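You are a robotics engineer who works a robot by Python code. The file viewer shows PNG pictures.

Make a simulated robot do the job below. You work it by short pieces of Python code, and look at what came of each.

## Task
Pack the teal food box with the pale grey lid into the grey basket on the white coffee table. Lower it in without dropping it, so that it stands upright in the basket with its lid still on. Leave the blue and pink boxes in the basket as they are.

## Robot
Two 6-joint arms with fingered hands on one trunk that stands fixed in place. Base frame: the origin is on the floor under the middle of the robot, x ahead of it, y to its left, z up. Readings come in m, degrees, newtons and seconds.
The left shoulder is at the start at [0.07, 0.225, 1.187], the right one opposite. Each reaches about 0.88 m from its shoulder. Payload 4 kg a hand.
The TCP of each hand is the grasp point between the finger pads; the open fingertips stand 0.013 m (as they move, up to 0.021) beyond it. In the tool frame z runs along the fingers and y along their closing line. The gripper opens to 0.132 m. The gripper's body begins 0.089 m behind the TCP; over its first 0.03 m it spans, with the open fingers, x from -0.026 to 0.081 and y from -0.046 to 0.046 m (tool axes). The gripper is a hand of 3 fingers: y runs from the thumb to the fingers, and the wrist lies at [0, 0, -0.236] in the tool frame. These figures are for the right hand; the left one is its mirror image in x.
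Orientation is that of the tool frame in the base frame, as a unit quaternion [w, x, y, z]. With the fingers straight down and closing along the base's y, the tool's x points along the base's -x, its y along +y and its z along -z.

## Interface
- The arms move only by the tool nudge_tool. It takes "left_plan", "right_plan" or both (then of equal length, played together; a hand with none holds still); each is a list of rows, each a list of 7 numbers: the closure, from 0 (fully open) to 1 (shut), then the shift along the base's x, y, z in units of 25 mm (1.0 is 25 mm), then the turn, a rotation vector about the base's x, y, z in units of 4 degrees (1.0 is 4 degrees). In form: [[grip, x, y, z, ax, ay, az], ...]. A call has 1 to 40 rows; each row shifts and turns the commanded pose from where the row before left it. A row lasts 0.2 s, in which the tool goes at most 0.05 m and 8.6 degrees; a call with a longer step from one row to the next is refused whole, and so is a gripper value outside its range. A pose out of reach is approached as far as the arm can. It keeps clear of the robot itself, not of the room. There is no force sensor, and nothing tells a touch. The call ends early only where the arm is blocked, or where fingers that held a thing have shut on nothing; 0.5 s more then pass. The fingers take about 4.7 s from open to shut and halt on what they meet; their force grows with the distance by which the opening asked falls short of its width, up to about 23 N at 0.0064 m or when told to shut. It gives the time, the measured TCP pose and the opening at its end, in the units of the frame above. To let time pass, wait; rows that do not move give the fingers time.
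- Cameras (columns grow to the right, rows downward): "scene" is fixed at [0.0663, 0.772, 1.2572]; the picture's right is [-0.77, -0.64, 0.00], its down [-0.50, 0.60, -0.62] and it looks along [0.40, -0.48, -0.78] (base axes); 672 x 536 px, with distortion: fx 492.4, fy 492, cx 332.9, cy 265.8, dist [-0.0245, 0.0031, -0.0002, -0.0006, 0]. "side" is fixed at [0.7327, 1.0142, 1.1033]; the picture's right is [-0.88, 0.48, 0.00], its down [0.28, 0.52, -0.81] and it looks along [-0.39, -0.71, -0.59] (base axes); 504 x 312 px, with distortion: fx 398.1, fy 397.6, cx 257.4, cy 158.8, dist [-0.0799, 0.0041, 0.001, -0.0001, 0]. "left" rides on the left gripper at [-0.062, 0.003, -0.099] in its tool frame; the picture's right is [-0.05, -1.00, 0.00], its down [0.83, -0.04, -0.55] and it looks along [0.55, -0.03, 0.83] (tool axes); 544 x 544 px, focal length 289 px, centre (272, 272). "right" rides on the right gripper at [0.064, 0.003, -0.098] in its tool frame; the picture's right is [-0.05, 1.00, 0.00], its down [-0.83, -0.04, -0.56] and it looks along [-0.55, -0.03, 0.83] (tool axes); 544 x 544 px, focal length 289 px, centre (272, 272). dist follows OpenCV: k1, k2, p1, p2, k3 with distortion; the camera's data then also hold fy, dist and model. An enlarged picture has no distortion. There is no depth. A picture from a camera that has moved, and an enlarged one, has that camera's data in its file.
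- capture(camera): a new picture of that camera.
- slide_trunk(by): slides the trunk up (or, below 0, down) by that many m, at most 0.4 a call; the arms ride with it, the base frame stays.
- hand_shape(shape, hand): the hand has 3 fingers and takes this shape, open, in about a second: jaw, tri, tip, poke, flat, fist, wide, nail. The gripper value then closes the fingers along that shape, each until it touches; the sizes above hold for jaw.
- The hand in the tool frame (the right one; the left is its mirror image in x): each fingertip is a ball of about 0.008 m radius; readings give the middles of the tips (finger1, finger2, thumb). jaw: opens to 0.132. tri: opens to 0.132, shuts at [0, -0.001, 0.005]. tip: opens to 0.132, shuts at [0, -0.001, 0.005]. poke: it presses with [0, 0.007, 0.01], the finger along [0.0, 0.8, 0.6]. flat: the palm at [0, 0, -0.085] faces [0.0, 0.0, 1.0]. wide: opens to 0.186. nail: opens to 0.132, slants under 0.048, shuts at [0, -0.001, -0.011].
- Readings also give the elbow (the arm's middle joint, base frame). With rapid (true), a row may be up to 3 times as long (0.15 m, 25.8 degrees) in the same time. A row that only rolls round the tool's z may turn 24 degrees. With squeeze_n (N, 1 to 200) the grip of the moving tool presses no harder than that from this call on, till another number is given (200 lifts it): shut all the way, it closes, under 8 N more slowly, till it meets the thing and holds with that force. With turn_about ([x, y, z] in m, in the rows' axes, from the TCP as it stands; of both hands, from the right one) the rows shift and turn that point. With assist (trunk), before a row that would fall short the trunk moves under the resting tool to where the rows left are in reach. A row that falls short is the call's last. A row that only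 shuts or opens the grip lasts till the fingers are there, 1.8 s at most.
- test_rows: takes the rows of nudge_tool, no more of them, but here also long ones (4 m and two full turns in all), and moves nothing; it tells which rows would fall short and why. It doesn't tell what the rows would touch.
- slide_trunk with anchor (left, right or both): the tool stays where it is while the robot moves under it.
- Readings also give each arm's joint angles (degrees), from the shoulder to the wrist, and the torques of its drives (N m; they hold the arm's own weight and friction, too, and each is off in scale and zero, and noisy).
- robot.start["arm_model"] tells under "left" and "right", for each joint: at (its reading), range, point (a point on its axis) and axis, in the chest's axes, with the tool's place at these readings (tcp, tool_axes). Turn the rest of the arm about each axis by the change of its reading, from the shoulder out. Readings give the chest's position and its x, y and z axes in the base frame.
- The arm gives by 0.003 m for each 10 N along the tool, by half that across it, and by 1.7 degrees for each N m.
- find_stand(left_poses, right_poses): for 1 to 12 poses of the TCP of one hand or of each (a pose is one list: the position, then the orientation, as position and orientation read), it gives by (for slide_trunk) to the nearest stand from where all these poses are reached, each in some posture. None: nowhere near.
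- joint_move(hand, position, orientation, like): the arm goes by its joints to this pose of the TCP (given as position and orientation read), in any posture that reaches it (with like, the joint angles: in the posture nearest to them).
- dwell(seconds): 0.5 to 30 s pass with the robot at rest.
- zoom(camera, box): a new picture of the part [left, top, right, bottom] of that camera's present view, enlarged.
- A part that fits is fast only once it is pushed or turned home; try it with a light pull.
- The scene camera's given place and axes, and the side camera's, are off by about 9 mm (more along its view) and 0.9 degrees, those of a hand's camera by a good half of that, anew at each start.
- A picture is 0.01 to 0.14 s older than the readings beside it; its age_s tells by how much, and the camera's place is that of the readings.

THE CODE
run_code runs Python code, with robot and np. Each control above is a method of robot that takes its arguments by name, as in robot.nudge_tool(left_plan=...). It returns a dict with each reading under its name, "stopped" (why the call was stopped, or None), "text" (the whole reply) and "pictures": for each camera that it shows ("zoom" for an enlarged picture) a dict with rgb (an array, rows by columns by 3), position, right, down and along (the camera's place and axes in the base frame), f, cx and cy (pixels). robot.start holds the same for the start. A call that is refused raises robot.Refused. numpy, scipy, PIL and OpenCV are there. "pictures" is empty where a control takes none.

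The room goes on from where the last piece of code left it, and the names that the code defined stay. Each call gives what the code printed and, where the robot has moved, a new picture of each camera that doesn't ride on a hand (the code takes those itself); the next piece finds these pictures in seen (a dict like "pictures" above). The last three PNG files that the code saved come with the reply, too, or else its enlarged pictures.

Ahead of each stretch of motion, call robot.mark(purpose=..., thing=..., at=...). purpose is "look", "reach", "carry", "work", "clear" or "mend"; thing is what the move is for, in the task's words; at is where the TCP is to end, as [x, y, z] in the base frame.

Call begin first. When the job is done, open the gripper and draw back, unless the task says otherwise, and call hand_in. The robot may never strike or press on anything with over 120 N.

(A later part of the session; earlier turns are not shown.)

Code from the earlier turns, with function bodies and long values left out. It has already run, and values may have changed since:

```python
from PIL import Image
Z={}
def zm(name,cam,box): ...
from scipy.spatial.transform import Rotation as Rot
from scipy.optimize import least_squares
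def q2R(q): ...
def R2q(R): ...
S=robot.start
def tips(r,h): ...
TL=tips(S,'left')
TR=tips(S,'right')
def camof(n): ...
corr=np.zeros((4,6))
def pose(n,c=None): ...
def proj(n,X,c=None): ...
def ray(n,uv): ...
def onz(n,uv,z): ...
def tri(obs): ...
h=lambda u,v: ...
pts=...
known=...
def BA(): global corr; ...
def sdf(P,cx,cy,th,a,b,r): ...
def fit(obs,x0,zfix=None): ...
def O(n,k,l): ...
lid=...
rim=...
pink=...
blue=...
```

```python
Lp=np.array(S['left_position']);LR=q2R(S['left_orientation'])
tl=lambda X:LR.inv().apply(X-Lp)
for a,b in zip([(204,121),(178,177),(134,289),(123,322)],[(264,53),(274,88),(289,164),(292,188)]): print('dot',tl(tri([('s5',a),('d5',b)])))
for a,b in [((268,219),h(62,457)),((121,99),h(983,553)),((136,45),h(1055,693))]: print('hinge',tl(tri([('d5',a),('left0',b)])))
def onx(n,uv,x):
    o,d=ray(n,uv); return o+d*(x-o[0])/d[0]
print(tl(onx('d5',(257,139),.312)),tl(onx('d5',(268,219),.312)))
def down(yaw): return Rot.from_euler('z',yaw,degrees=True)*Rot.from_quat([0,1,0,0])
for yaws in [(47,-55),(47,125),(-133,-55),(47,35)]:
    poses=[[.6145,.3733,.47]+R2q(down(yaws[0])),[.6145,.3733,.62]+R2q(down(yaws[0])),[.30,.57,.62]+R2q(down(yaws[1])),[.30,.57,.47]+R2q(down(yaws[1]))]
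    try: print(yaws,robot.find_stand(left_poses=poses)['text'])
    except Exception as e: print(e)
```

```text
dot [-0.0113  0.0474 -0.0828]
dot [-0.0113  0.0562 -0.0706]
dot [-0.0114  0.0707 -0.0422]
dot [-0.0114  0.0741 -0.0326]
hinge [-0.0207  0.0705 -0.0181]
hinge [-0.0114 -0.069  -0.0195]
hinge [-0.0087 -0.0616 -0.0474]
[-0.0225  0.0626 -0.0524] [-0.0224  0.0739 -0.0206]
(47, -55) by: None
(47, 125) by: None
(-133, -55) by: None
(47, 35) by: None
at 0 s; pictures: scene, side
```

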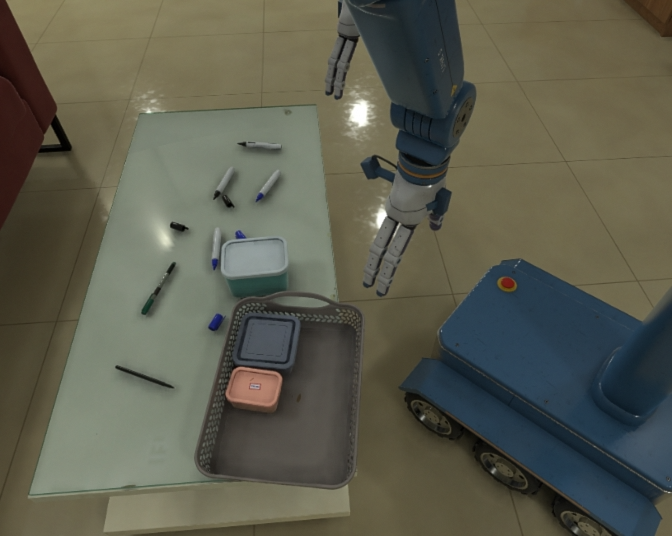

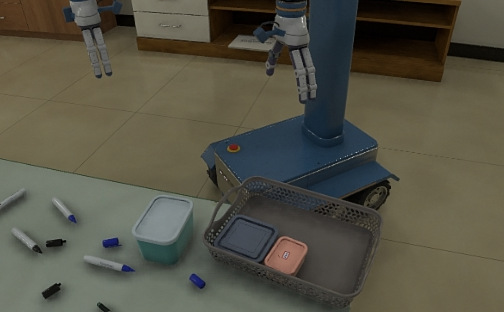

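```python
for p,y in [([.6145,.3733,.47],47),([.6145,.3733,.62],47),([.30,.57,.62],-55),([.30,.57,.47],-55),([.30,.57,.47],125),([.30,.57,.47],80),([.30,.57,.47],35)]:
    print(p,y,robot.find_stand(left_poses=[p+R2q(down(y))])['text'],'| R',robot.find_stand(right_poses=[p+R2q(down(y))])['text'])
AM=S['arm_model']
CA=np.array(S['chest axes']).T; CP=np.array(S['chest position'])
def fk(hd,q,dz=0):
    m=AM[hd];R=np.eye(3);t=np.zeros(3);J=[]
    for i in range(7):
        ax=np.array(m['axis'][i]);p=np.array(m['point'][i]);J.append(CP+[0,0,dz]+CA@(R@p+t))
        Ri=Rot.from_rotvec(ax*np.radians(q[i]-m['at'][i])).as_matrix()
        t=t+R@(p-Ri@p);R=R@Ri
    return CP+[0,0,dz]+CA@(R@np.array(m['tcp'])+t),Rot.from_matrix(CA@R@np.array(m['tool_axes']).T),np.array(J)
print(fk('left',AM['left']['at'])[0],R2q(fk('left',AM['left']['at'])[1]))
idx=[0,1,3,4,5,6]
def ik(hd,p,R,q0,dz=0):
    rg=np.array(AM[hd]['range'])[idx]
    def full(x): q=np.zeros(7);q[idx]=x;return q
    def res(x):
        a,b,_=fk(hd,full(x),dz);return np.r_[(a-p)*1000,(b*R.inv()).as_rotvec()*300]
    s=least_squares(res,np.clip(np.array(q0)[idx],rg[:,0]+.01,rg[:,1]-.01),bounds=(rg[:,0],rg[:,1]))
    return full(s.x),np.linalg.norm(s.fun)
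for dz in [0,-.1,-.15,-.2,-.25,-.3]:
    q=AM['left']['at'];print(dz)
    for p,y in [([.6145,.3733,.62],47),([.6145,.3733,.47],47),([.31,.57,.6],80),([.31,.57,.47],80),([.31,.57,.47],125)]:
        q,e=ik('left',np.array(p),down(y),q,dz);print('  ',p,y,np.round(q),round(e,1))
```

```text
[0.6145, 0.3733, 0.47] 47 by: -0.5 | R by: None
[0.6145, 0.3733, 0.62] 47 by: -0.3 | R by: None
[0.3, 0.57, 0.62] -55 by: 0.0 | R by: None
[0.3, 0.57, 0.47] -55 by: -0.2 | R by: None
[0.3, 0.57, 0.47] 125 by: -0.2 | R by: None
[0.3, 0.57, 0.47] 80 by: -0.2 | R by: None
[0.3, 0.57, 0.47] 35 by: -0.2 | R by: None
[0.2773 0.3437 0.7293] [np.float64(0.012556536455772397), np.float64(-0.0006351694215653561), np.float64(0.9999203894465718), np.float64(-0.0010699163784575493)]
0
   [0.6145, 0.3733, 0.62] 47 [ 64.  13.   0.  11.   7. -53. 121.] 8.8
   [0.6145, 0.3733, 0.47] 47 [ 52.  11.   0.  11.  11. -35. 120.] 85.7
   [0.31, 0.57, 0.6] 80 [ 85.  52.   0.  74.  19. -13. 100.] 0.0
   [0.31, 0.57, 0.47] 80 [ 41.  34.   0.  24.  51. -32. 100.] 0.0
   [0.31, 0.57, 0.47] 125 [ 41.  34.   0.  24.  51. -32. 145.] 0.0
-0.1
   [0.6145, 0.3733, 0.62] 47 [ 99.  14.   0.  64. 164.  32. -43.] 43.4
   [0.6145, 0.3733, 0.47] 47 [ 73.   9.   0.  39. 164.  29. -37.] 72.7
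   [0.31, 0.57, 0.6] 80 [134.  90.   0.  91.  89.  44.  -8.] 1.3
   [0.31, 0.57, 0.47] 80 [168. 133.   0.  67.  53.  63. -29.] 0.0
   [0.31, 0.57, 0.47] 125 [168. 133.   0.  67.  53.  63.  16.] 0.0
-0.15
   [0.6145, 0.3733, 0.62] 47 [106.  16.   0.  68. 164.  35. -45.] 34.8
   [0.6145, 0.3733, 0.47] 47 [ 82.  10.   0.  49. 164.  29. -39.] 61.8
   [0.31, 0.57, 0.6] 80 [141.  90.   0.  91.  90.  54.  -9.] 30.3
   [0.31, 0.57, 0.47] 80 [161. 124.   0.  78.  60.  64. -21.] 0.0
   [0.31, 0.57, 0.47] 125 [161. 124.   0.  78.  60.  65.  24.] 0.0
-0.2
   [0.6145, 0.3733, 0.62] 47 [113.  17.   0.  71. 164.  39. -47.] 26.8
   [0.6145, 0.3733, 0.47] 47 [ 91.  12.   0.  57. 164.  30. -41.] 52.3
   [0.31, 0.57, 0.6] 80 [150.  90.   0.  90.  91.  66. -10.] 53.5
   [0.31, 0.57, 0.47] 80 [151. 111.   0.  87.  71.  60. -13.] 0.0
   [0.31, 0.57, 0.47] 125 [151. 111.   0.  87.  71.  60.  32.] 0.0
-0.25
   [0.6145, 0.3733, 0.62] 47 [119.  18.   0.  73. 164.  44. -48.] 20.0
   [0.6145, 0.3733, 0.47] 47 [ 99.  14.   0.  64. 164.  32. -43.] 43.4
   [0.31, 0.57, 0.6] 80 [159.  90.   0.  90.  91.  77. -11.] 70.6
   [0.31, 0.57, 0.47] 80 [137.  90.   0.  91.  89.  48.  -9.] 13.5
   [0.31, 0.57, 0.47] 125 [137.  90.   0.  91.  89.  48.  36.] 13.5
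-0.3
   [0.6145, 0.3733, 0.62] 47 [124.  19.   0.  73. 164.  50. -48.] 15.0
   [0.6145, 0.3733, 0.47] 47 [106.  16.   0.  68. 164.  35. -45.] 34.8
   [0.31, 0.57, 0.6] 80 [169.  90.   0.  89.  91.  89. -11.] 81.4
   [0.31, 0.57, 0.47] 80 [145.  90.   0.  91.  90.  59. -10.] 40.3
   [0.31, 0.57, 0.47] 125 [145.  90.   0.  91.  90.  59.  35.] 40.2
at 0 s; pictures: scene, side
```

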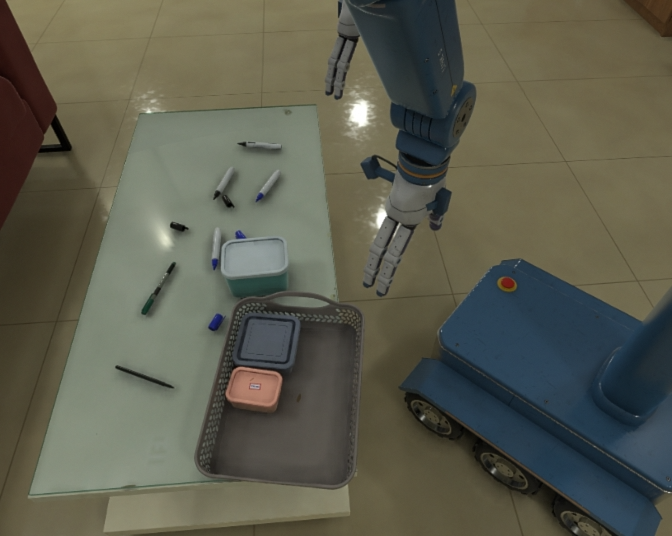

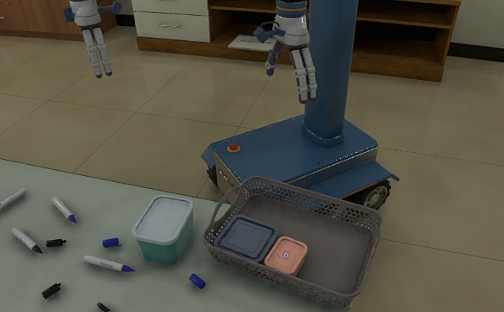

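```python
CP=np.array(S['chest position'])+[0.013,0.0005,-0.009]
rng=np.random.default_rng(0)
def allik(hd,p,R,dz,n=14):
    rg=np.array(AM[hd]['range']);out=[]
    for i in range(n):
        q,e=ik(hd,np.array(p),R,rng.uniform(rg[:,0],rg[:,1]),dz)
        if e<25 and not any(np.abs(q-o[0]).max()<3 for o in out): out.append((q,e))
    return out
import time;t0=time.time()
for dz in [-.12,-.2,-.3,-.4,-.5]:
    print(dz)
    for p,y in [([.6145,.3733,.47],47),([.31,.57,.47],100)]:
        print('  ',p,y,[(np.round(q).astype(int).tolist(),round(e,1)) for q,e in allik('left',p,down(y),dz,10)])
print(time.time()-t0)
```

```text
-0.12
   [0.6145, 0.3733, 0.47] 47 [([62, 13, 0, 11, 8, -51, 121], np.float64(9.0))]
   [0.31, 0.57, 0.47] 100 [([161, 127, 0, 76, 58, 63, -3], np.float64(0.0)), ([85, 53, 0, 76, 20, -12, 117], np.float64(0.0)), ([90, 56, 0, 82, 164, 8, -30], np.float64(19.3))]
-0.2
   [0.6145, 0.3733, 0.47] 47 [([86, 15, 0, 45, 2, -41, 121], np.float64(0.0))]
   [0.31, 0.57, 0.47] 100 [([119, 79, 0, 90, -80, -29, -169], np.float64(0.0)), ([110, 71, 0, 85, -54, -23, 172], np.float64(16.9)), ([119, 79, 0, 90, 100, 29, 11], np.float64(0.0))]
-0.3
   [0.6145, 0.3733, 0.47] 47 [([104, 17, 0, 63, -7, -41, 125], np.float64(0.0))]
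   [0.31, 0.57, 0.47] 100 []
-0.4
   [0.6145, 0.3733, 0.47] 47 [([119, 19, 0, 71, -12, -47, 129], np.float64(0.0)), ([121, 19, 0, 75, 164, 45, -48], np.float64(12.1))]
   [0.31, 0.57, 0.47] 100 []
-0.5
   [0.6145, 0.3733, 0.47] 47 [([131, 19, 0, 73, -15, -57, 130], np.float64(0.0)), ([131, 19, 0, 74, 164, 56, -49], np.float64(4.7))]
   [0.31, 0.57, 0.47] 100 []
2.5852460861206055
at 0 s; pictures: none, as the robot has not moved
```

```python
foot=fit(O('s1',2,[(380,870),(440,890),(600,874),(760,859),(955,812),(972,780)])+O('d7',3,[(495,838),(530,863),(700,895),(840,920),(920,892),(960,835),(1050,660),(1135,495)]),[.6145,.3733,.82,.118,.082,.018,.416])
from PIL import ImageDraw
def rr(cx,cy,th,a,b,r,z,n=8):
    P=[]
    for k,(sx,sy) in enumerate([(1,1),(-1,1),(-1,-1),(1,-1)]):
        for t in np.linspace(k*np.pi/2,(k+1)*np.pi/2,n): P.append([sx*(a/2-r)+r*np.cos(t),sy*(b/2-r)+r*np.sin(t)])
    P=np.array(P+[P[0]]);c,s=np.cos(th),np.sin(th)
    return np.c_[cx+c*P[:,0]-s*P[:,1],cy+s*P[:,0]+c*P[:,1],np.full(len(P),z)]
def show(n,k,shapes=(),g=1.0,name=None):
    im=Image.fromarray((255*(Z[n]['rgb']/255.)**g).astype(np.uint8));im=im.resize((im.width*k,im.height*k),Image.BICUBIC);d=ImageDraw.Draw(im)
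    for s in shapes: d.line([tuple(p) for p in proj(n,rr(*s))*k],fill=(255,255,0),width=1)
    im.save((name or n)+'.png')
zm('s7','scene',[190,350,375,498]);zm('d8','side',[250,185,395,312])
show('s7',2,[rim,pink],.7);show('d8',3,[rim,pink],.7);show('left0',2,[rim,pink],.7)
```

```text
[0.6149 0.3728 0.8192 0.1215 0.0856 0.0182 0.4194] deg 46.93436071291687 rms 0.15573957508986588
s7 (538, 672, 3) {'position': array([0.0663, 0.772 , 1.2572]), 'right': array([-0.7661, -0.6427,  0.    ]), 'down': array([-0.5018,  0.5981, -0.6248]), 'along': array([ 0.4016, -0.4787, -0.7808]), 'f': 1767.7, 'cx': 517.9, 'cy': -303.0, 'age_s': 0.044}
d8 (313, 504, 3) {'position': array([0.7327, 1.0142, 1.1033]), 'right': array([-0.8766,  0.4813,  0.    ]), 'down': array([ 0.2837,  0.5168, -0.8077]), 'along': array([-0.3887, -0.7081, -0.5895]), 'f': 954.1, 'cx': 92.2, 'cy': -62.9, 'age_s': 0.059}
at 0 s; pictures: s7.png, d8.png, left0.png
```

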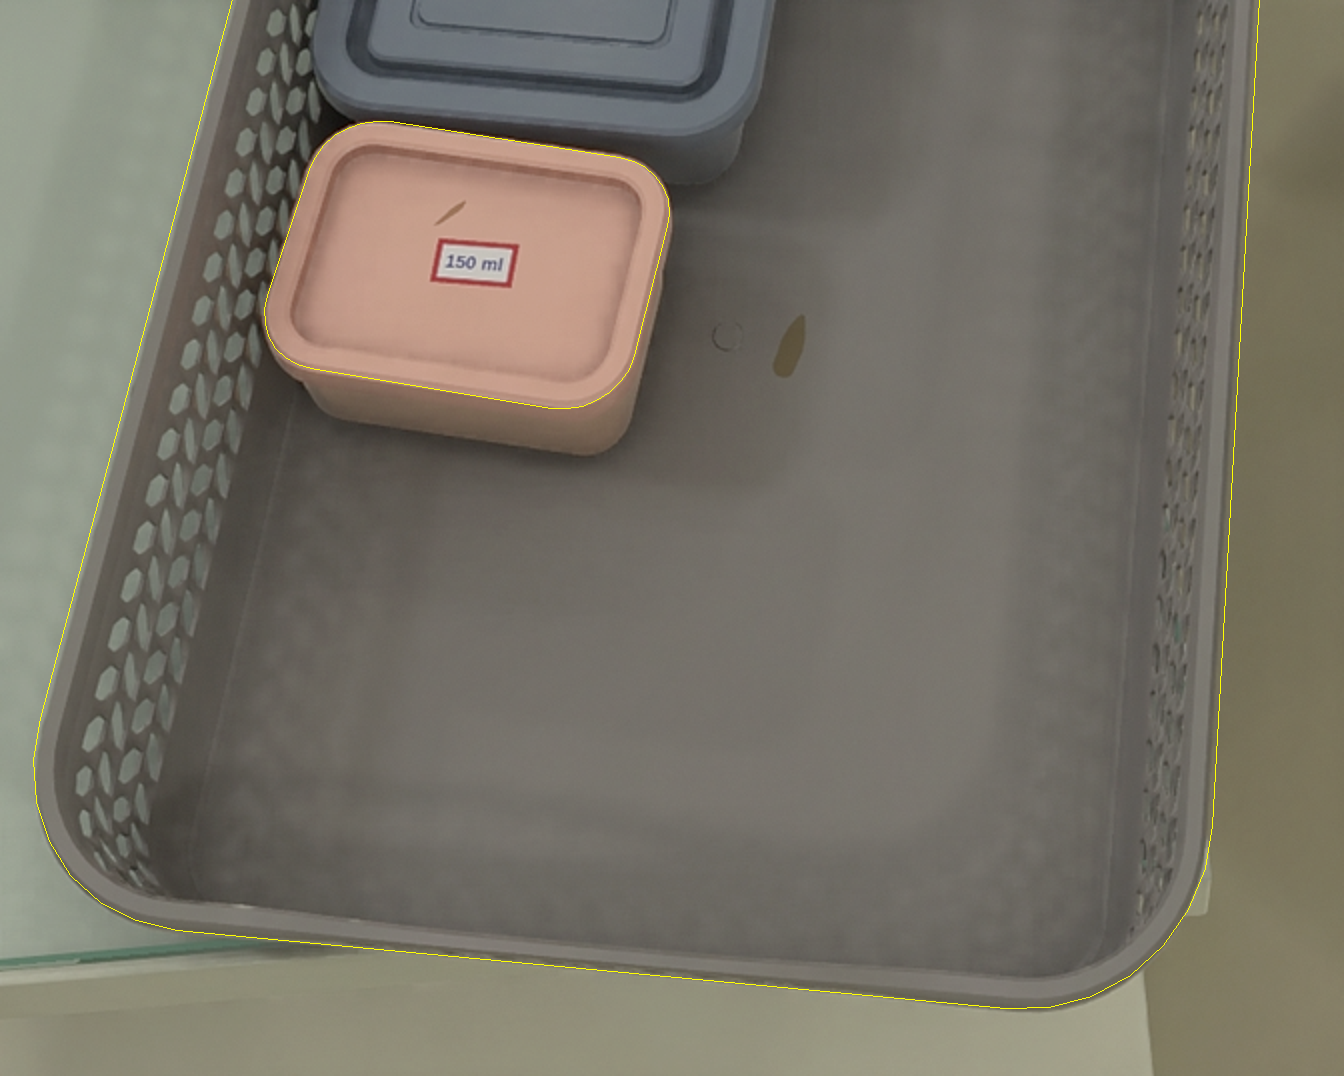

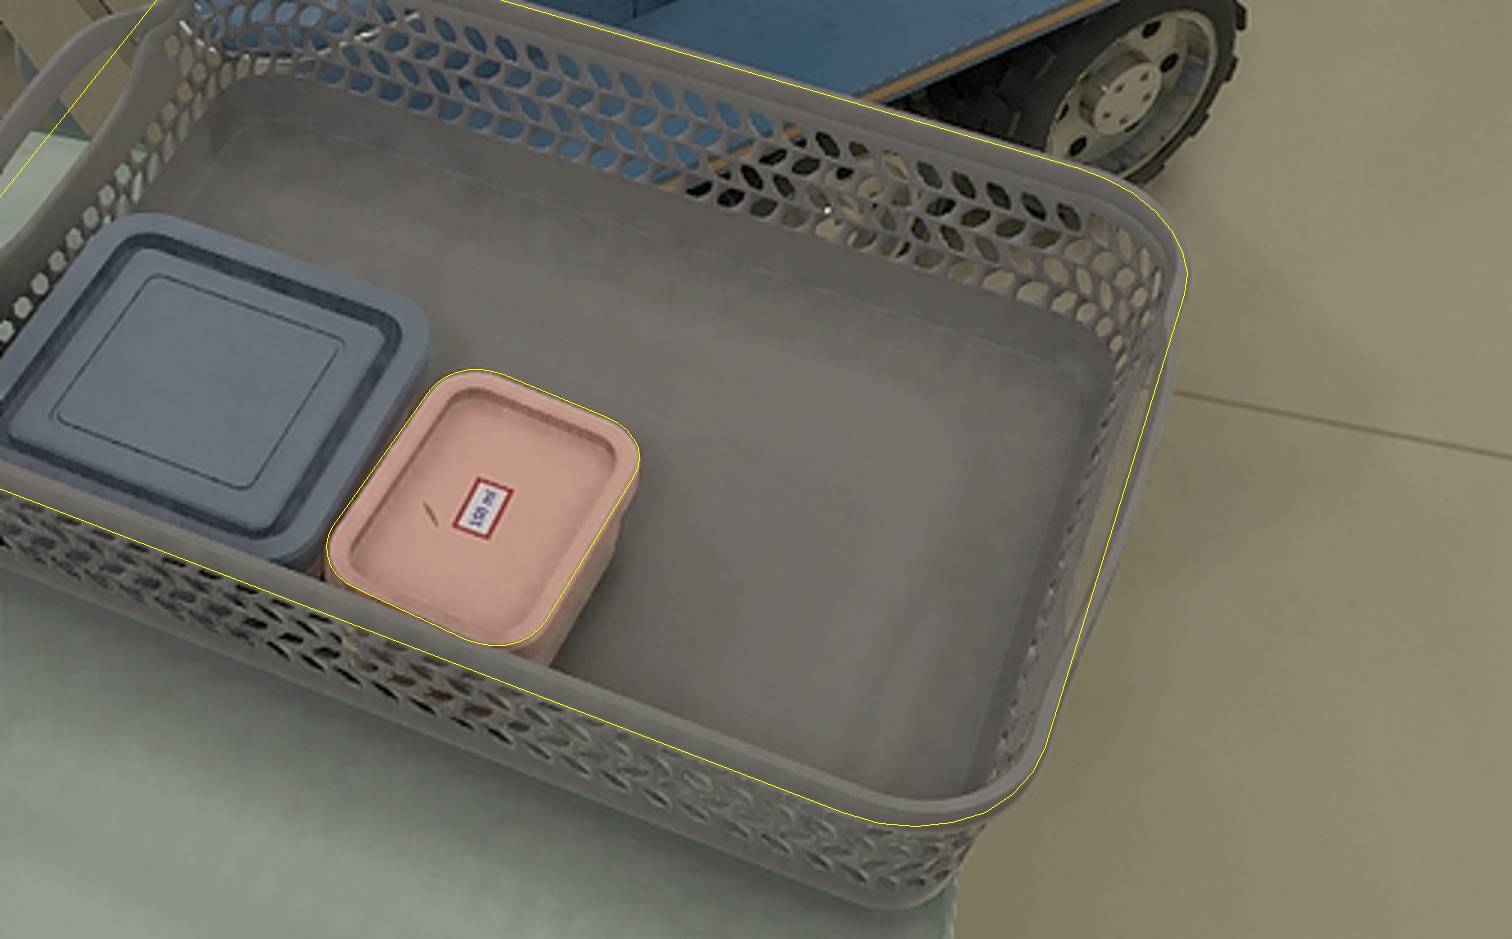

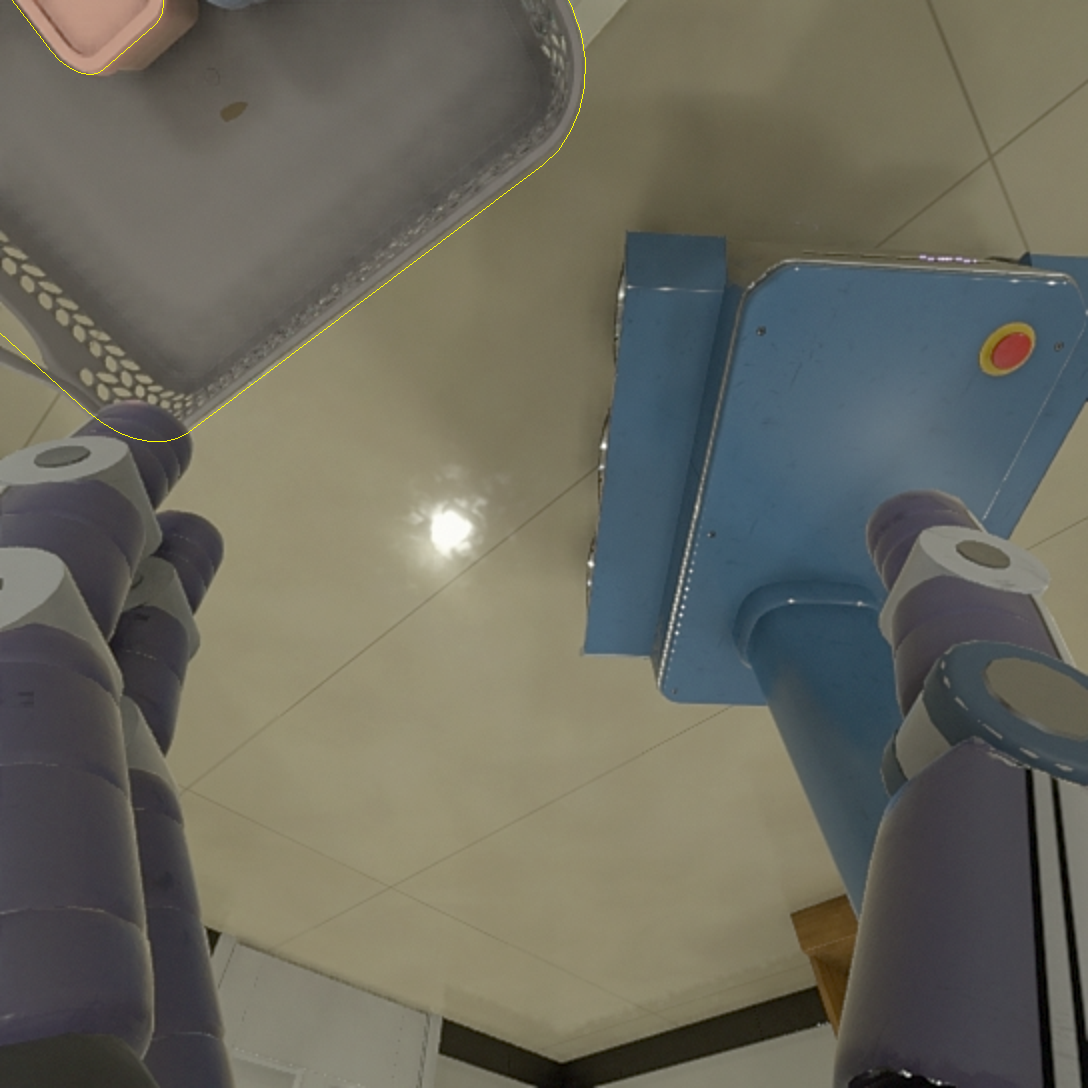

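```python
rim=fit(O('s7',2,[(232,0),(160,270),(100,500),(38,740),(45,840),(100,905),(160,930),(1050,1011),(1140,975),(1195,900),(1212,800),(1235,400),(1256,0)])+
 O('d8',3,[(520,0),(800,82),(1080,166),(1160,205),(1188,265),(1040,760),(990,812),(900,826),(600,715),(300,604),(0,492)])+O('left0',2,[(200,419),(350,303),(520,175),(565,130),(582,60),(568,0)])+O('s2',1,[(530,72),(500,57),(260,42),(230,58)]),rim)
bc=rim[:2];ua=rim[2]+np.pi;U=np.array([np.cos(ua),np.sin(ua)]);V=np.array([U[1],-U[0]])
uv_=lambda X:np.array([(X[:2]-bc)@U,(X[:2]-bc)@V])
for n,p in O('s7',2,[(293,410),(240,650),(195,870),(1160,100),(1132,500),(1106,900),(728,337)])+O('d8',3,[(330,135),(700,250),(1030,355),(1078,420),(1020,600),(965,780),(205,175)]): print(n,uv_(onz(n,p,.42)))
print('inner rim')
for n,p in O('s7',2,[(118,500),(56,750),(1216,400),(1194,800)]): print(n,uv_(onz(n,p,rim[6])))
def sdfv(P,cx,cy,th,a,b,r):
    c,s=np.cos(th),np.sin(th);d=P[:,:2]-[cx,cy];q=np.abs(np.c_[c*d[:,0]+s*d[:,1],-s*d[:,0]+c*d[:,1]])-[a/2-r,b/2-r]
    return np.linalg.norm(np.maximum(q,0),axis=1)+np.minimum(q.max(1),0)-r
def clear(x,y,yaw):
    th=np.radians(yaw);Y=np.array([-np.sin(th),np.cos(th)])
    ft=rr(x,y,th,.1215,.0856,.018,0,12);bd=rr(x,y,th,.128,.092,.021,0,12)
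    dens=lambda P:np.concatenate([P[:-1]+t*(P[1:]-P[:-1]) for t in np.linspace(0,1,12)])
    f=dens(rr(x+.064*Y[0],y+.064*Y[1],th,.044,.02,.006,0));t=dens(rr(x-.064*Y[0],y-.064*Y[1],th,.024,.022,.006,0))
    fl=(*rim[:3],.296,.212,.022);mid=(*rim[:3],.31,.226,.027)
    return np.array([-sdfv(ft,*fl).max(),sdfv(dens(bd),*pink[:6]).min(),sdfv(dens(bd),*blue[:6]).min(),-sdfv(f,*mid).max(),sdfv(t,*pink[:6]).min(),-sdfv(t,*mid).max()])
from scipy.optimize import minimize
for yaw in range(35,140,5):
    s=minimize(lambda p:-clear(*p,yaw).min(),bc+.075*U-.035*V,method='Nelder-Mead',options=dict(xatol=1e-5,fatol=1e-6))
    print(yaw,s.x,uv_(s.x),clear(*s.x,yaw))
```

```text
[ 0.3788  0.5267 -0.9539  0.3386  0.254   0.0386  0.4848] deg -54.655316258090956 rms 0.8389729648385482
s7 [0.0276 0.1045]
s7 [0.0876 0.104 ]
s7 [0.1381 0.1028]
s7 [-0.0758 -0.1049]
s7 [ 0.0333 -0.1048]
s7 [ 0.1273 -0.1052]
s7 [-0.0005 -0.0006]
d8 [-0.1179 -0.1059]
d8 [ 0.0173 -0.1064]
d8 [ 0.1279 -0.1058]
d8 [ 0.1478 -0.085 ]
d8 [ 0.148  -0.0088]
d8 [0.1488 0.0582]
d8 [-0.1485 -0.0694]
inner rim
s7 [0.0788 0.1224]
s7 [0.1344 0.1219]
s7 [ 0.0346 -0.1231]
s7 [ 0.1245 -0.1231]
35 [0.3    0.5657] [ 0.0775 -0.0416] [0.0035 0.0035 0.0631 0.0035 0.0433 0.0589]
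40 [0.3017 0.566 ] [ 0.0767 -0.0402] [0.0033 0.0033 0.0657 0.0033 0.0358 0.0657]
45 [0.3038 0.5664] [ 0.0758 -0.0382] [0.0035 0.0035 0.068  0.0035 0.028  0.0728]
50 [0.3062 0.5668] [ 0.0748 -0.036 ] [0.0044 0.0044 0.0688 0.0044 0.0202 0.0801]
55 [0.3088 0.5674] [ 0.0737 -0.0335] [0.0059 0.0059 0.0682 0.0059 0.0122 0.0877]
60 [0.3092 0.5684] [ 0.0743 -0.0326] [0.0062 0.0096 0.0683 0.0062 0.0062 0.0936]
65 [0.3052 0.5703] [ 0.0781 -0.0347] [0.0039 0.0171 0.0714 0.0039 0.0039 0.0962]
70 [0.3013 0.5723] [ 0.0821 -0.0368] [0.0019 0.0238 0.0737 0.0019 0.0019 0.0988]
75 [0.2993 0.572 ] [ 0.083  -0.0386] [0.0007 0.0273 0.0722 0.0035 0.0007 0.097 ]
80 [0.2985 0.5705] [ 0.0822 -0.0401] [0.0001 0.0288 0.0689 0.0072 0.0001 0.0943]
85 [0.2984 0.569 ] [ 0.081  -0.0411] [0.0003 0.0293 0.0652 0.0037 0.0003 0.0916]
90 [0.2982 0.568 ] [ 0.0803 -0.0418] [0.0005 0.0295 0.062  0.0005 0.0005 0.0891]
95 [0.2991 0.5691] [ 0.0808 -0.0404] [-0.0002  0.0279  0.0588 -0.0002 -0.0002  0.0849]
100 [0.3013 0.57  ] [ 0.0802 -0.0382] [0.0005 0.0242 0.0549 0.0005 0.0005 0.0802]
105 [0.3184 0.5798] [ 0.0783 -0.0185] [0.003  0.003  0.0434 0.0192 0.003  0.0587]
110 [0.3139 0.574 ] [ 0.0762 -0.0256] [0.006  0.006  0.0432 0.0116 0.006  0.0645]
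115 [0.3103 0.5715] [ 0.0762 -0.03  ] [0.0073 0.0073 0.0446 0.0073 0.0116 0.068 ]
120 [0.3069 0.5728] [ 0.0792 -0.0319] [0.0059 0.0059 0.0482 0.0059 0.0204 0.0693]
125 [0.304  0.5739] [ 0.0819 -0.0337] [0.0052 0.0052 0.0521 0.0052 0.0288 0.0615]
130 [0.3033 0.5735] [ 0.0819 -0.0345] [0.0035 0.0035 0.0537 0.0035 0.0343 0.0555]
135 [0.3028 0.5729] [ 0.0816 -0.0352] [0.0021 0.0021 0.0553 0.0021 0.0393 0.0499]
at 0 s; pictures: none, as the robot has not moved
```

```python
B=np.array([.6147,.3731]);GY=47.0
q1,e=ik('left',np.r_[B,.76],down(GY),[100,17,0,60,-5,-41,125],0);print(q1,e)
robot.mark(purpose='reach',thing='teal food box',at=[B[0],B[1],.452])
def rep(r):
    R=q2R(r['left_orientation']);e=(R*Rot.from_quat([0,1,0,0]).inv()).as_euler('xyz',degrees=True)
    print('t',r['t'],r['stopped'],'p',r['left_position'],'eul',e,'w',r['left_width'],'\n q',r['left_joint angles'],'tq',r['left_joint torques'],'\n tips',r['left_fingertips'],'chest',r['chest position'],'R',r['right_position'])
try:
    r=robot.joint_move(hand='left',position=[B[0],B[1],.76],orientation=[float(v) for v in R2q(down(GY))],like=[float(v) for v in q1]);rep(r)
except robot.Refused as e: print(e)
```

```text
[102.8362  17.1657   0.      61.7398  -5.7622 -40.6818 124.6192] 1.7717550580308737e-13
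t 3.3 None p [0.6153, 0.3735, 0.7592] eul [ 0.2427  0.2693 47.1806] w 0.1319 
 q [103.8, 17.6, 0.0, 63.3, -6.0, -39.4, 124.6] tq [20.48, -0.18, 0.36, -5.08, -0.11, 0.13, -0.08] 
 tips [[-0.0117, 0.0738, 0.0049], [0.0121, 0.0742, 0.0052], [0.0006, -0.0748, 0.0041]] chest [0.0232, 0.0002, 1.187] R [0.6295, 0.0229, 0.7377]
at 3 s; pictures: scene, side
```

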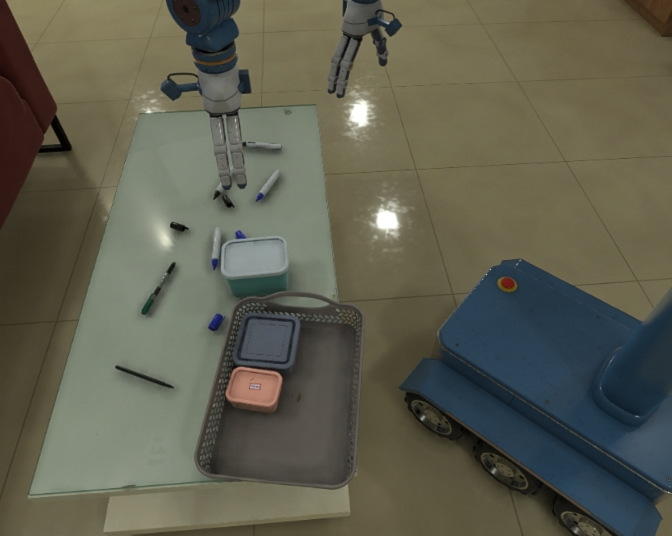

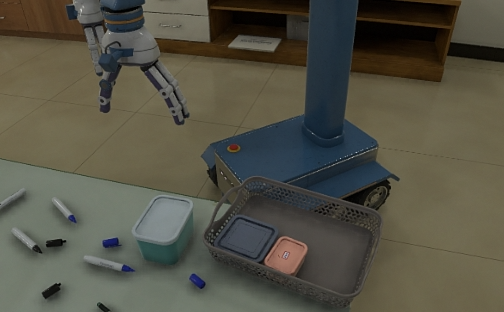

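```python
def cap(n,cam='left'):
    r=robot.capture(camera=cam);Z[n]=r['pictures'][cam];return r
cap('left1')
r=robot.slide_trunk(by=-0.2);rep(r)
cap('left2')
show('left1',2,[lid,rim,blue,pink],.8);show('left2',2,[lid,rim,blue,pink],.8)
zm('d9','side',[95,105,255,275]);show('d9',3,[],.7)
```

```text
t 6.3 None p [0.6138, 0.3732, 0.5613] eul [ 0.1379  0.3149 47.2854] w 0.1319 
 q [103.5, 17.4, 0.0, 62.2, -5.8, -40.1, 124.6] tq [19.76, -0.84, 0.4, -5.66, -0.03, 0.12, -0.07] 
 tips [[-0.0117, 0.0738, 0.0049], [0.0121, 0.0742, 0.0052], [0.0006, -0.0748, 0.0041]] chest [0.0182, -0.0009, 0.988] R [0.6278, 0.0235, 0.5377]
d9 (313, 504, 3) {'position': array([0.7327, 1.0142, 1.1033]), 'right': array([-0.8766,  0.4813,  0.    ]), 'down': array([ 0.2837,  0.5168, -0.8077]), 'along': array([-0.3887, -0.7081, -0.5895]), 'f': 718.0, 'cx': 403.5, 'cy': 98.6, 'age_s': 0.086}
at 6 s; pictures: scene, side, left1.png, left2.png, d9.png
```

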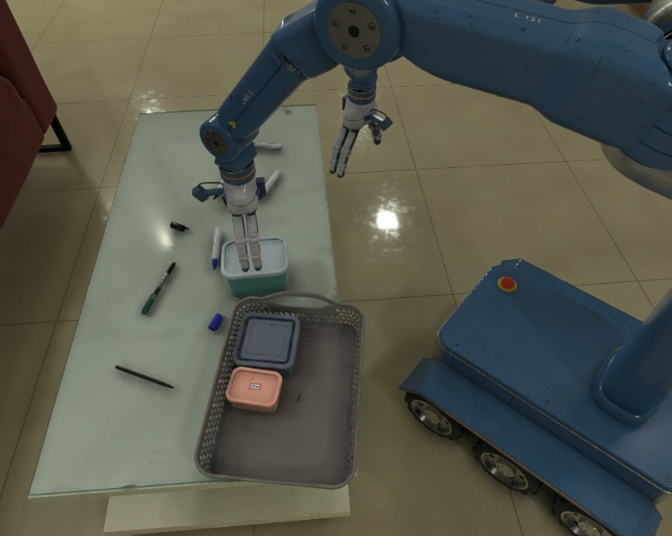

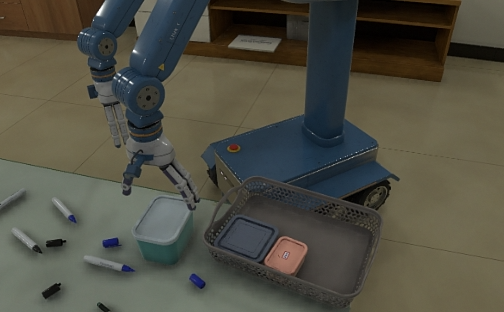

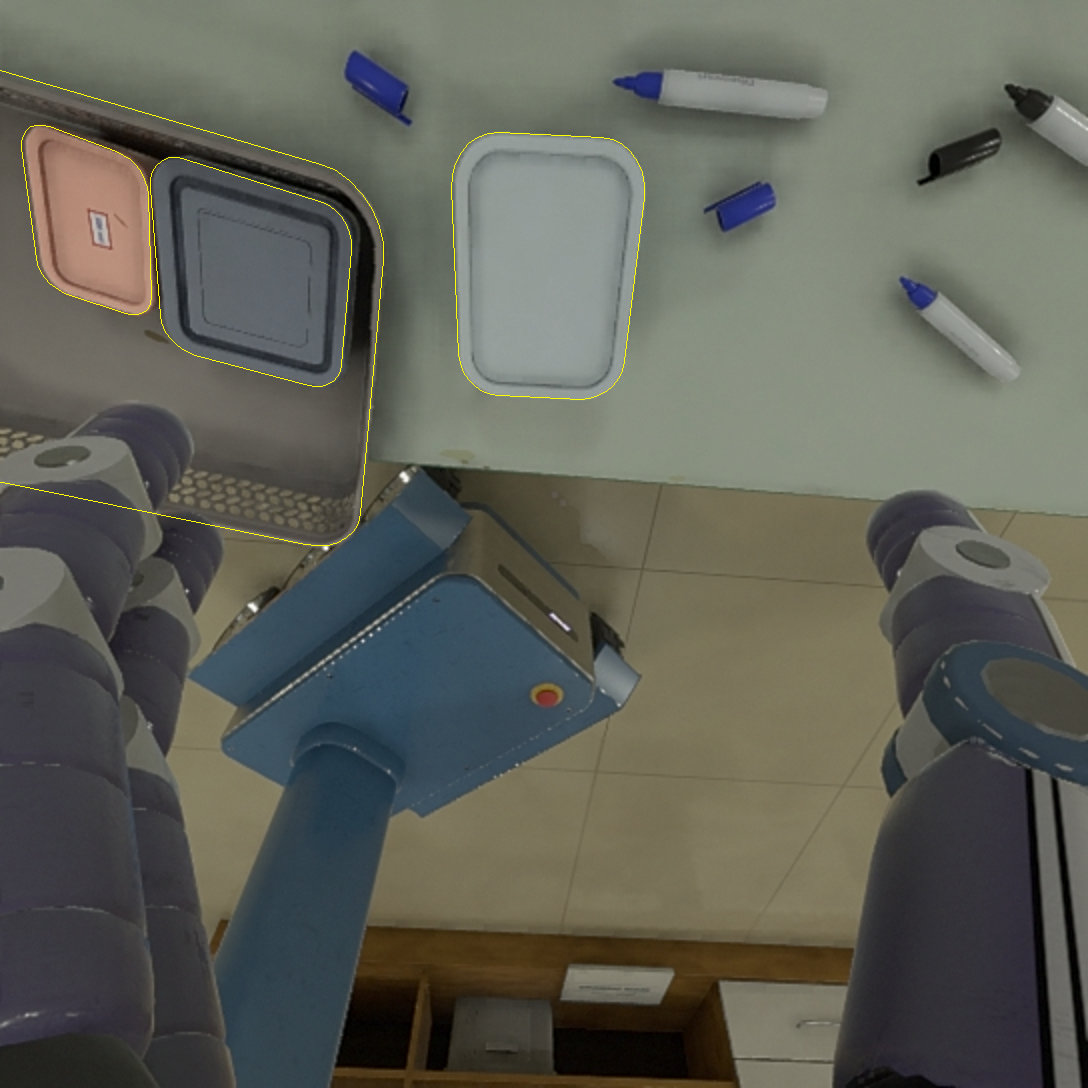

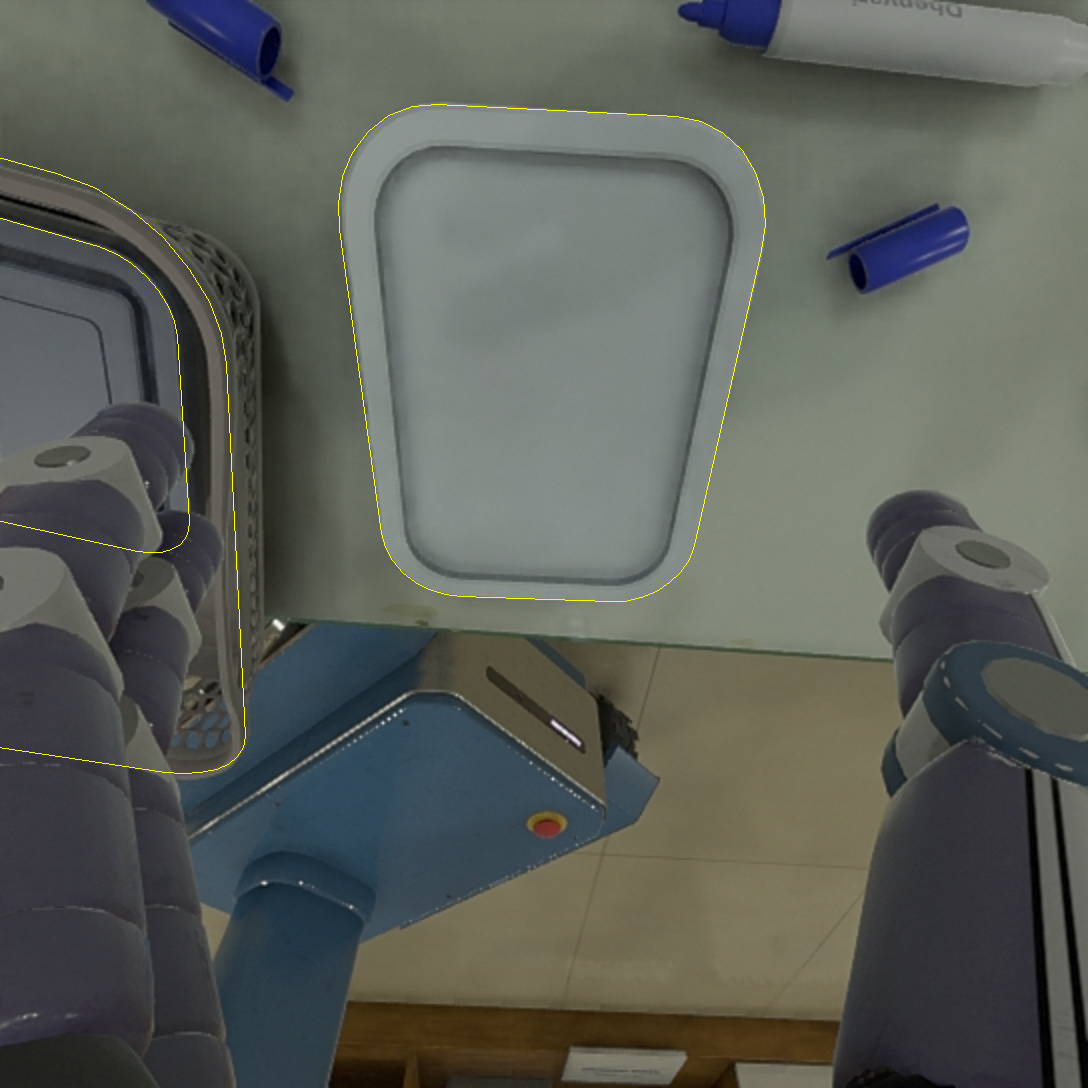

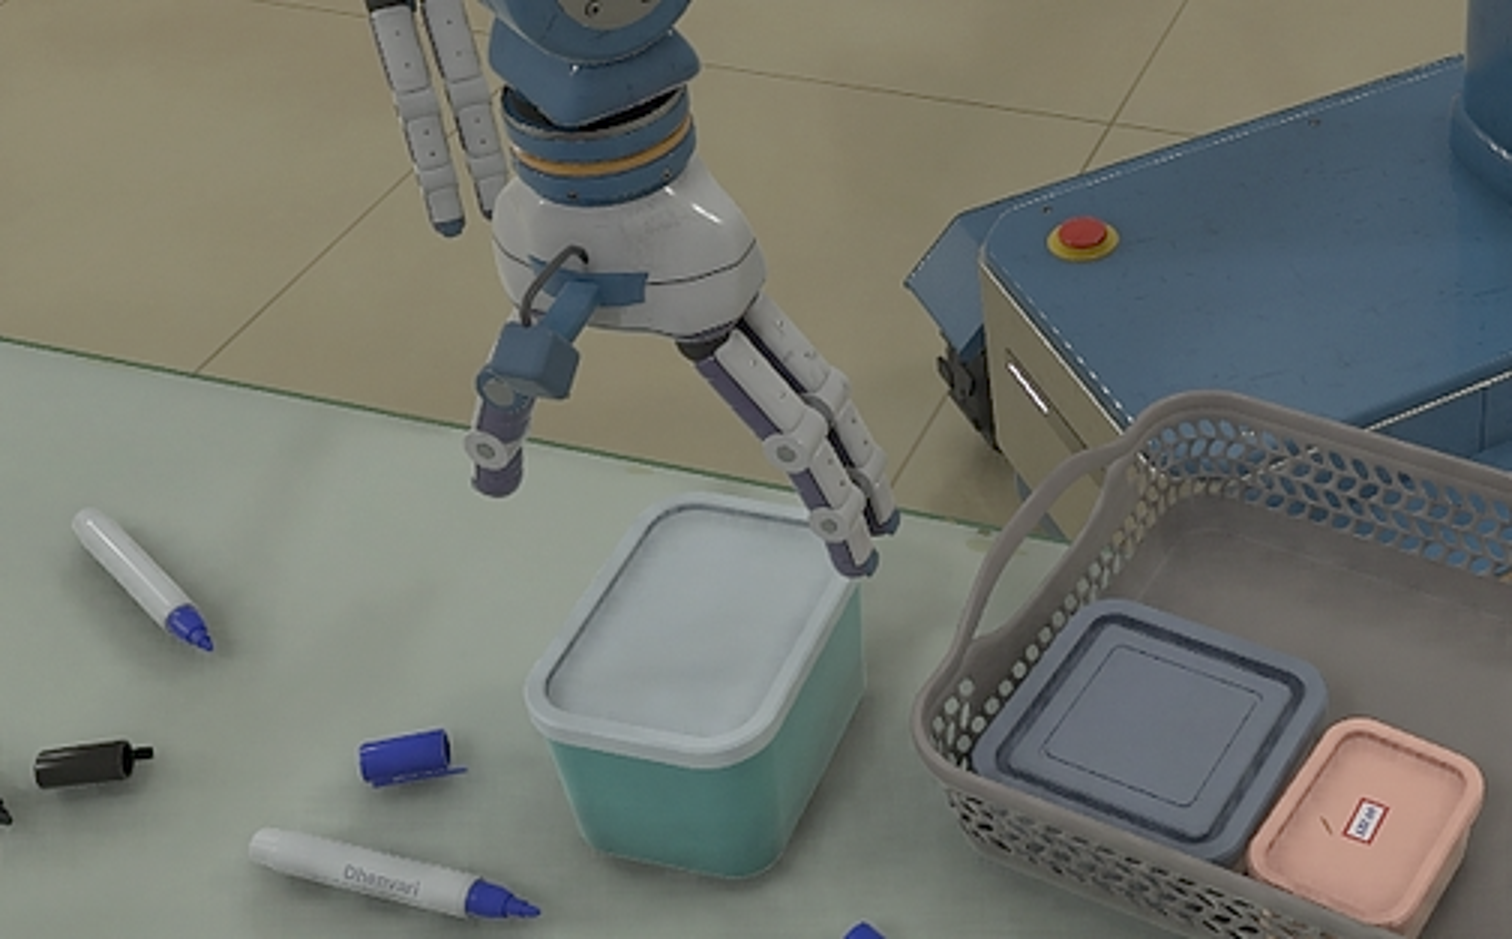

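```python
def rows_to(p0,R0,p1,R1,n,g):
    s=np.linspace(0,1,n+1);s=s*s*(3-2*s);rv=(R1*R0.inv()).as_rotvec(degrees=True)
    gs=[g]*n if np.isscalar(g) else g
    return [[float(gs[i])]+[float(v) for v in (np.array(p1)-p0)*d/.025]+[float(v) for v in rv*d/4] for i,d in enumerate(np.diff(s))]
cur=lambda r:(np.array(r['left_position']),q2R(r['left_orientation']))
th=np.radians(GY);Y=np.array([-np.sin(th),np.cos(th)])
print('gap to rim',sdfv(rr(*(B+.065*Y),th,.044,.021,.003,0),*rim[:6]).min())
print(robot.test_rows(left_plan=rows_to(*cur(r),np.r_[B,.45],down(GY),8,.13))['text'])
r=robot.nudge_tool(left_plan=rows_to(*cur(r),np.r_[B,.487],down(GY),8,.13));rep(r)
cap('left3');show('left3',2,[lid],.7)
zm('d10','side',[110,170,220,270]);show('d10',3,[],.7)
```

```text
gap to rim 0.017786399192257336
every row is in reach
left fingertips at the last pose, as now bent (base frame): [[0.57, 0.433, 0.444], [0.553, 0.415, 0.444], [0.67, 0.322, 0.445]]
t 8.4 None p [0.6151, 0.3723, 0.486] eul [ 0.21   -0.0916 47.134 ] w 0.1138 
 q [89.6, 15.5, 0.0, 49.0, 0.3, -39.7, 121.4] tq [19.89, 1.0, 0.37, -5.18, -0.01, 0.06, -0.09] 
 tips [[-0.0109, 0.0653, 0.0051], [0.0119, 0.0646, 0.0052], [0.0002, -0.0657, 0.0039]] chest [0.0183, -0.0008, 0.9879] R [0.6285, 0.0234, 0.5375]
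d10 (313, 504, 3) {'position': array([0.7327, 1.0142, 1.1033]), 'right': array([-0.8766,  0.4813,  0.    ]), 'down': array([ 0.2837,  0.5168, -0.8077]), 'along': array([-0.3887, -0.7081, -0.5895]), 'f': 1220.4, 'cx': 539.1, 'cy': -34.6, 'age_s': 0.046}
at 8 s; pictures: scene, side, left3.png, d10.png
```

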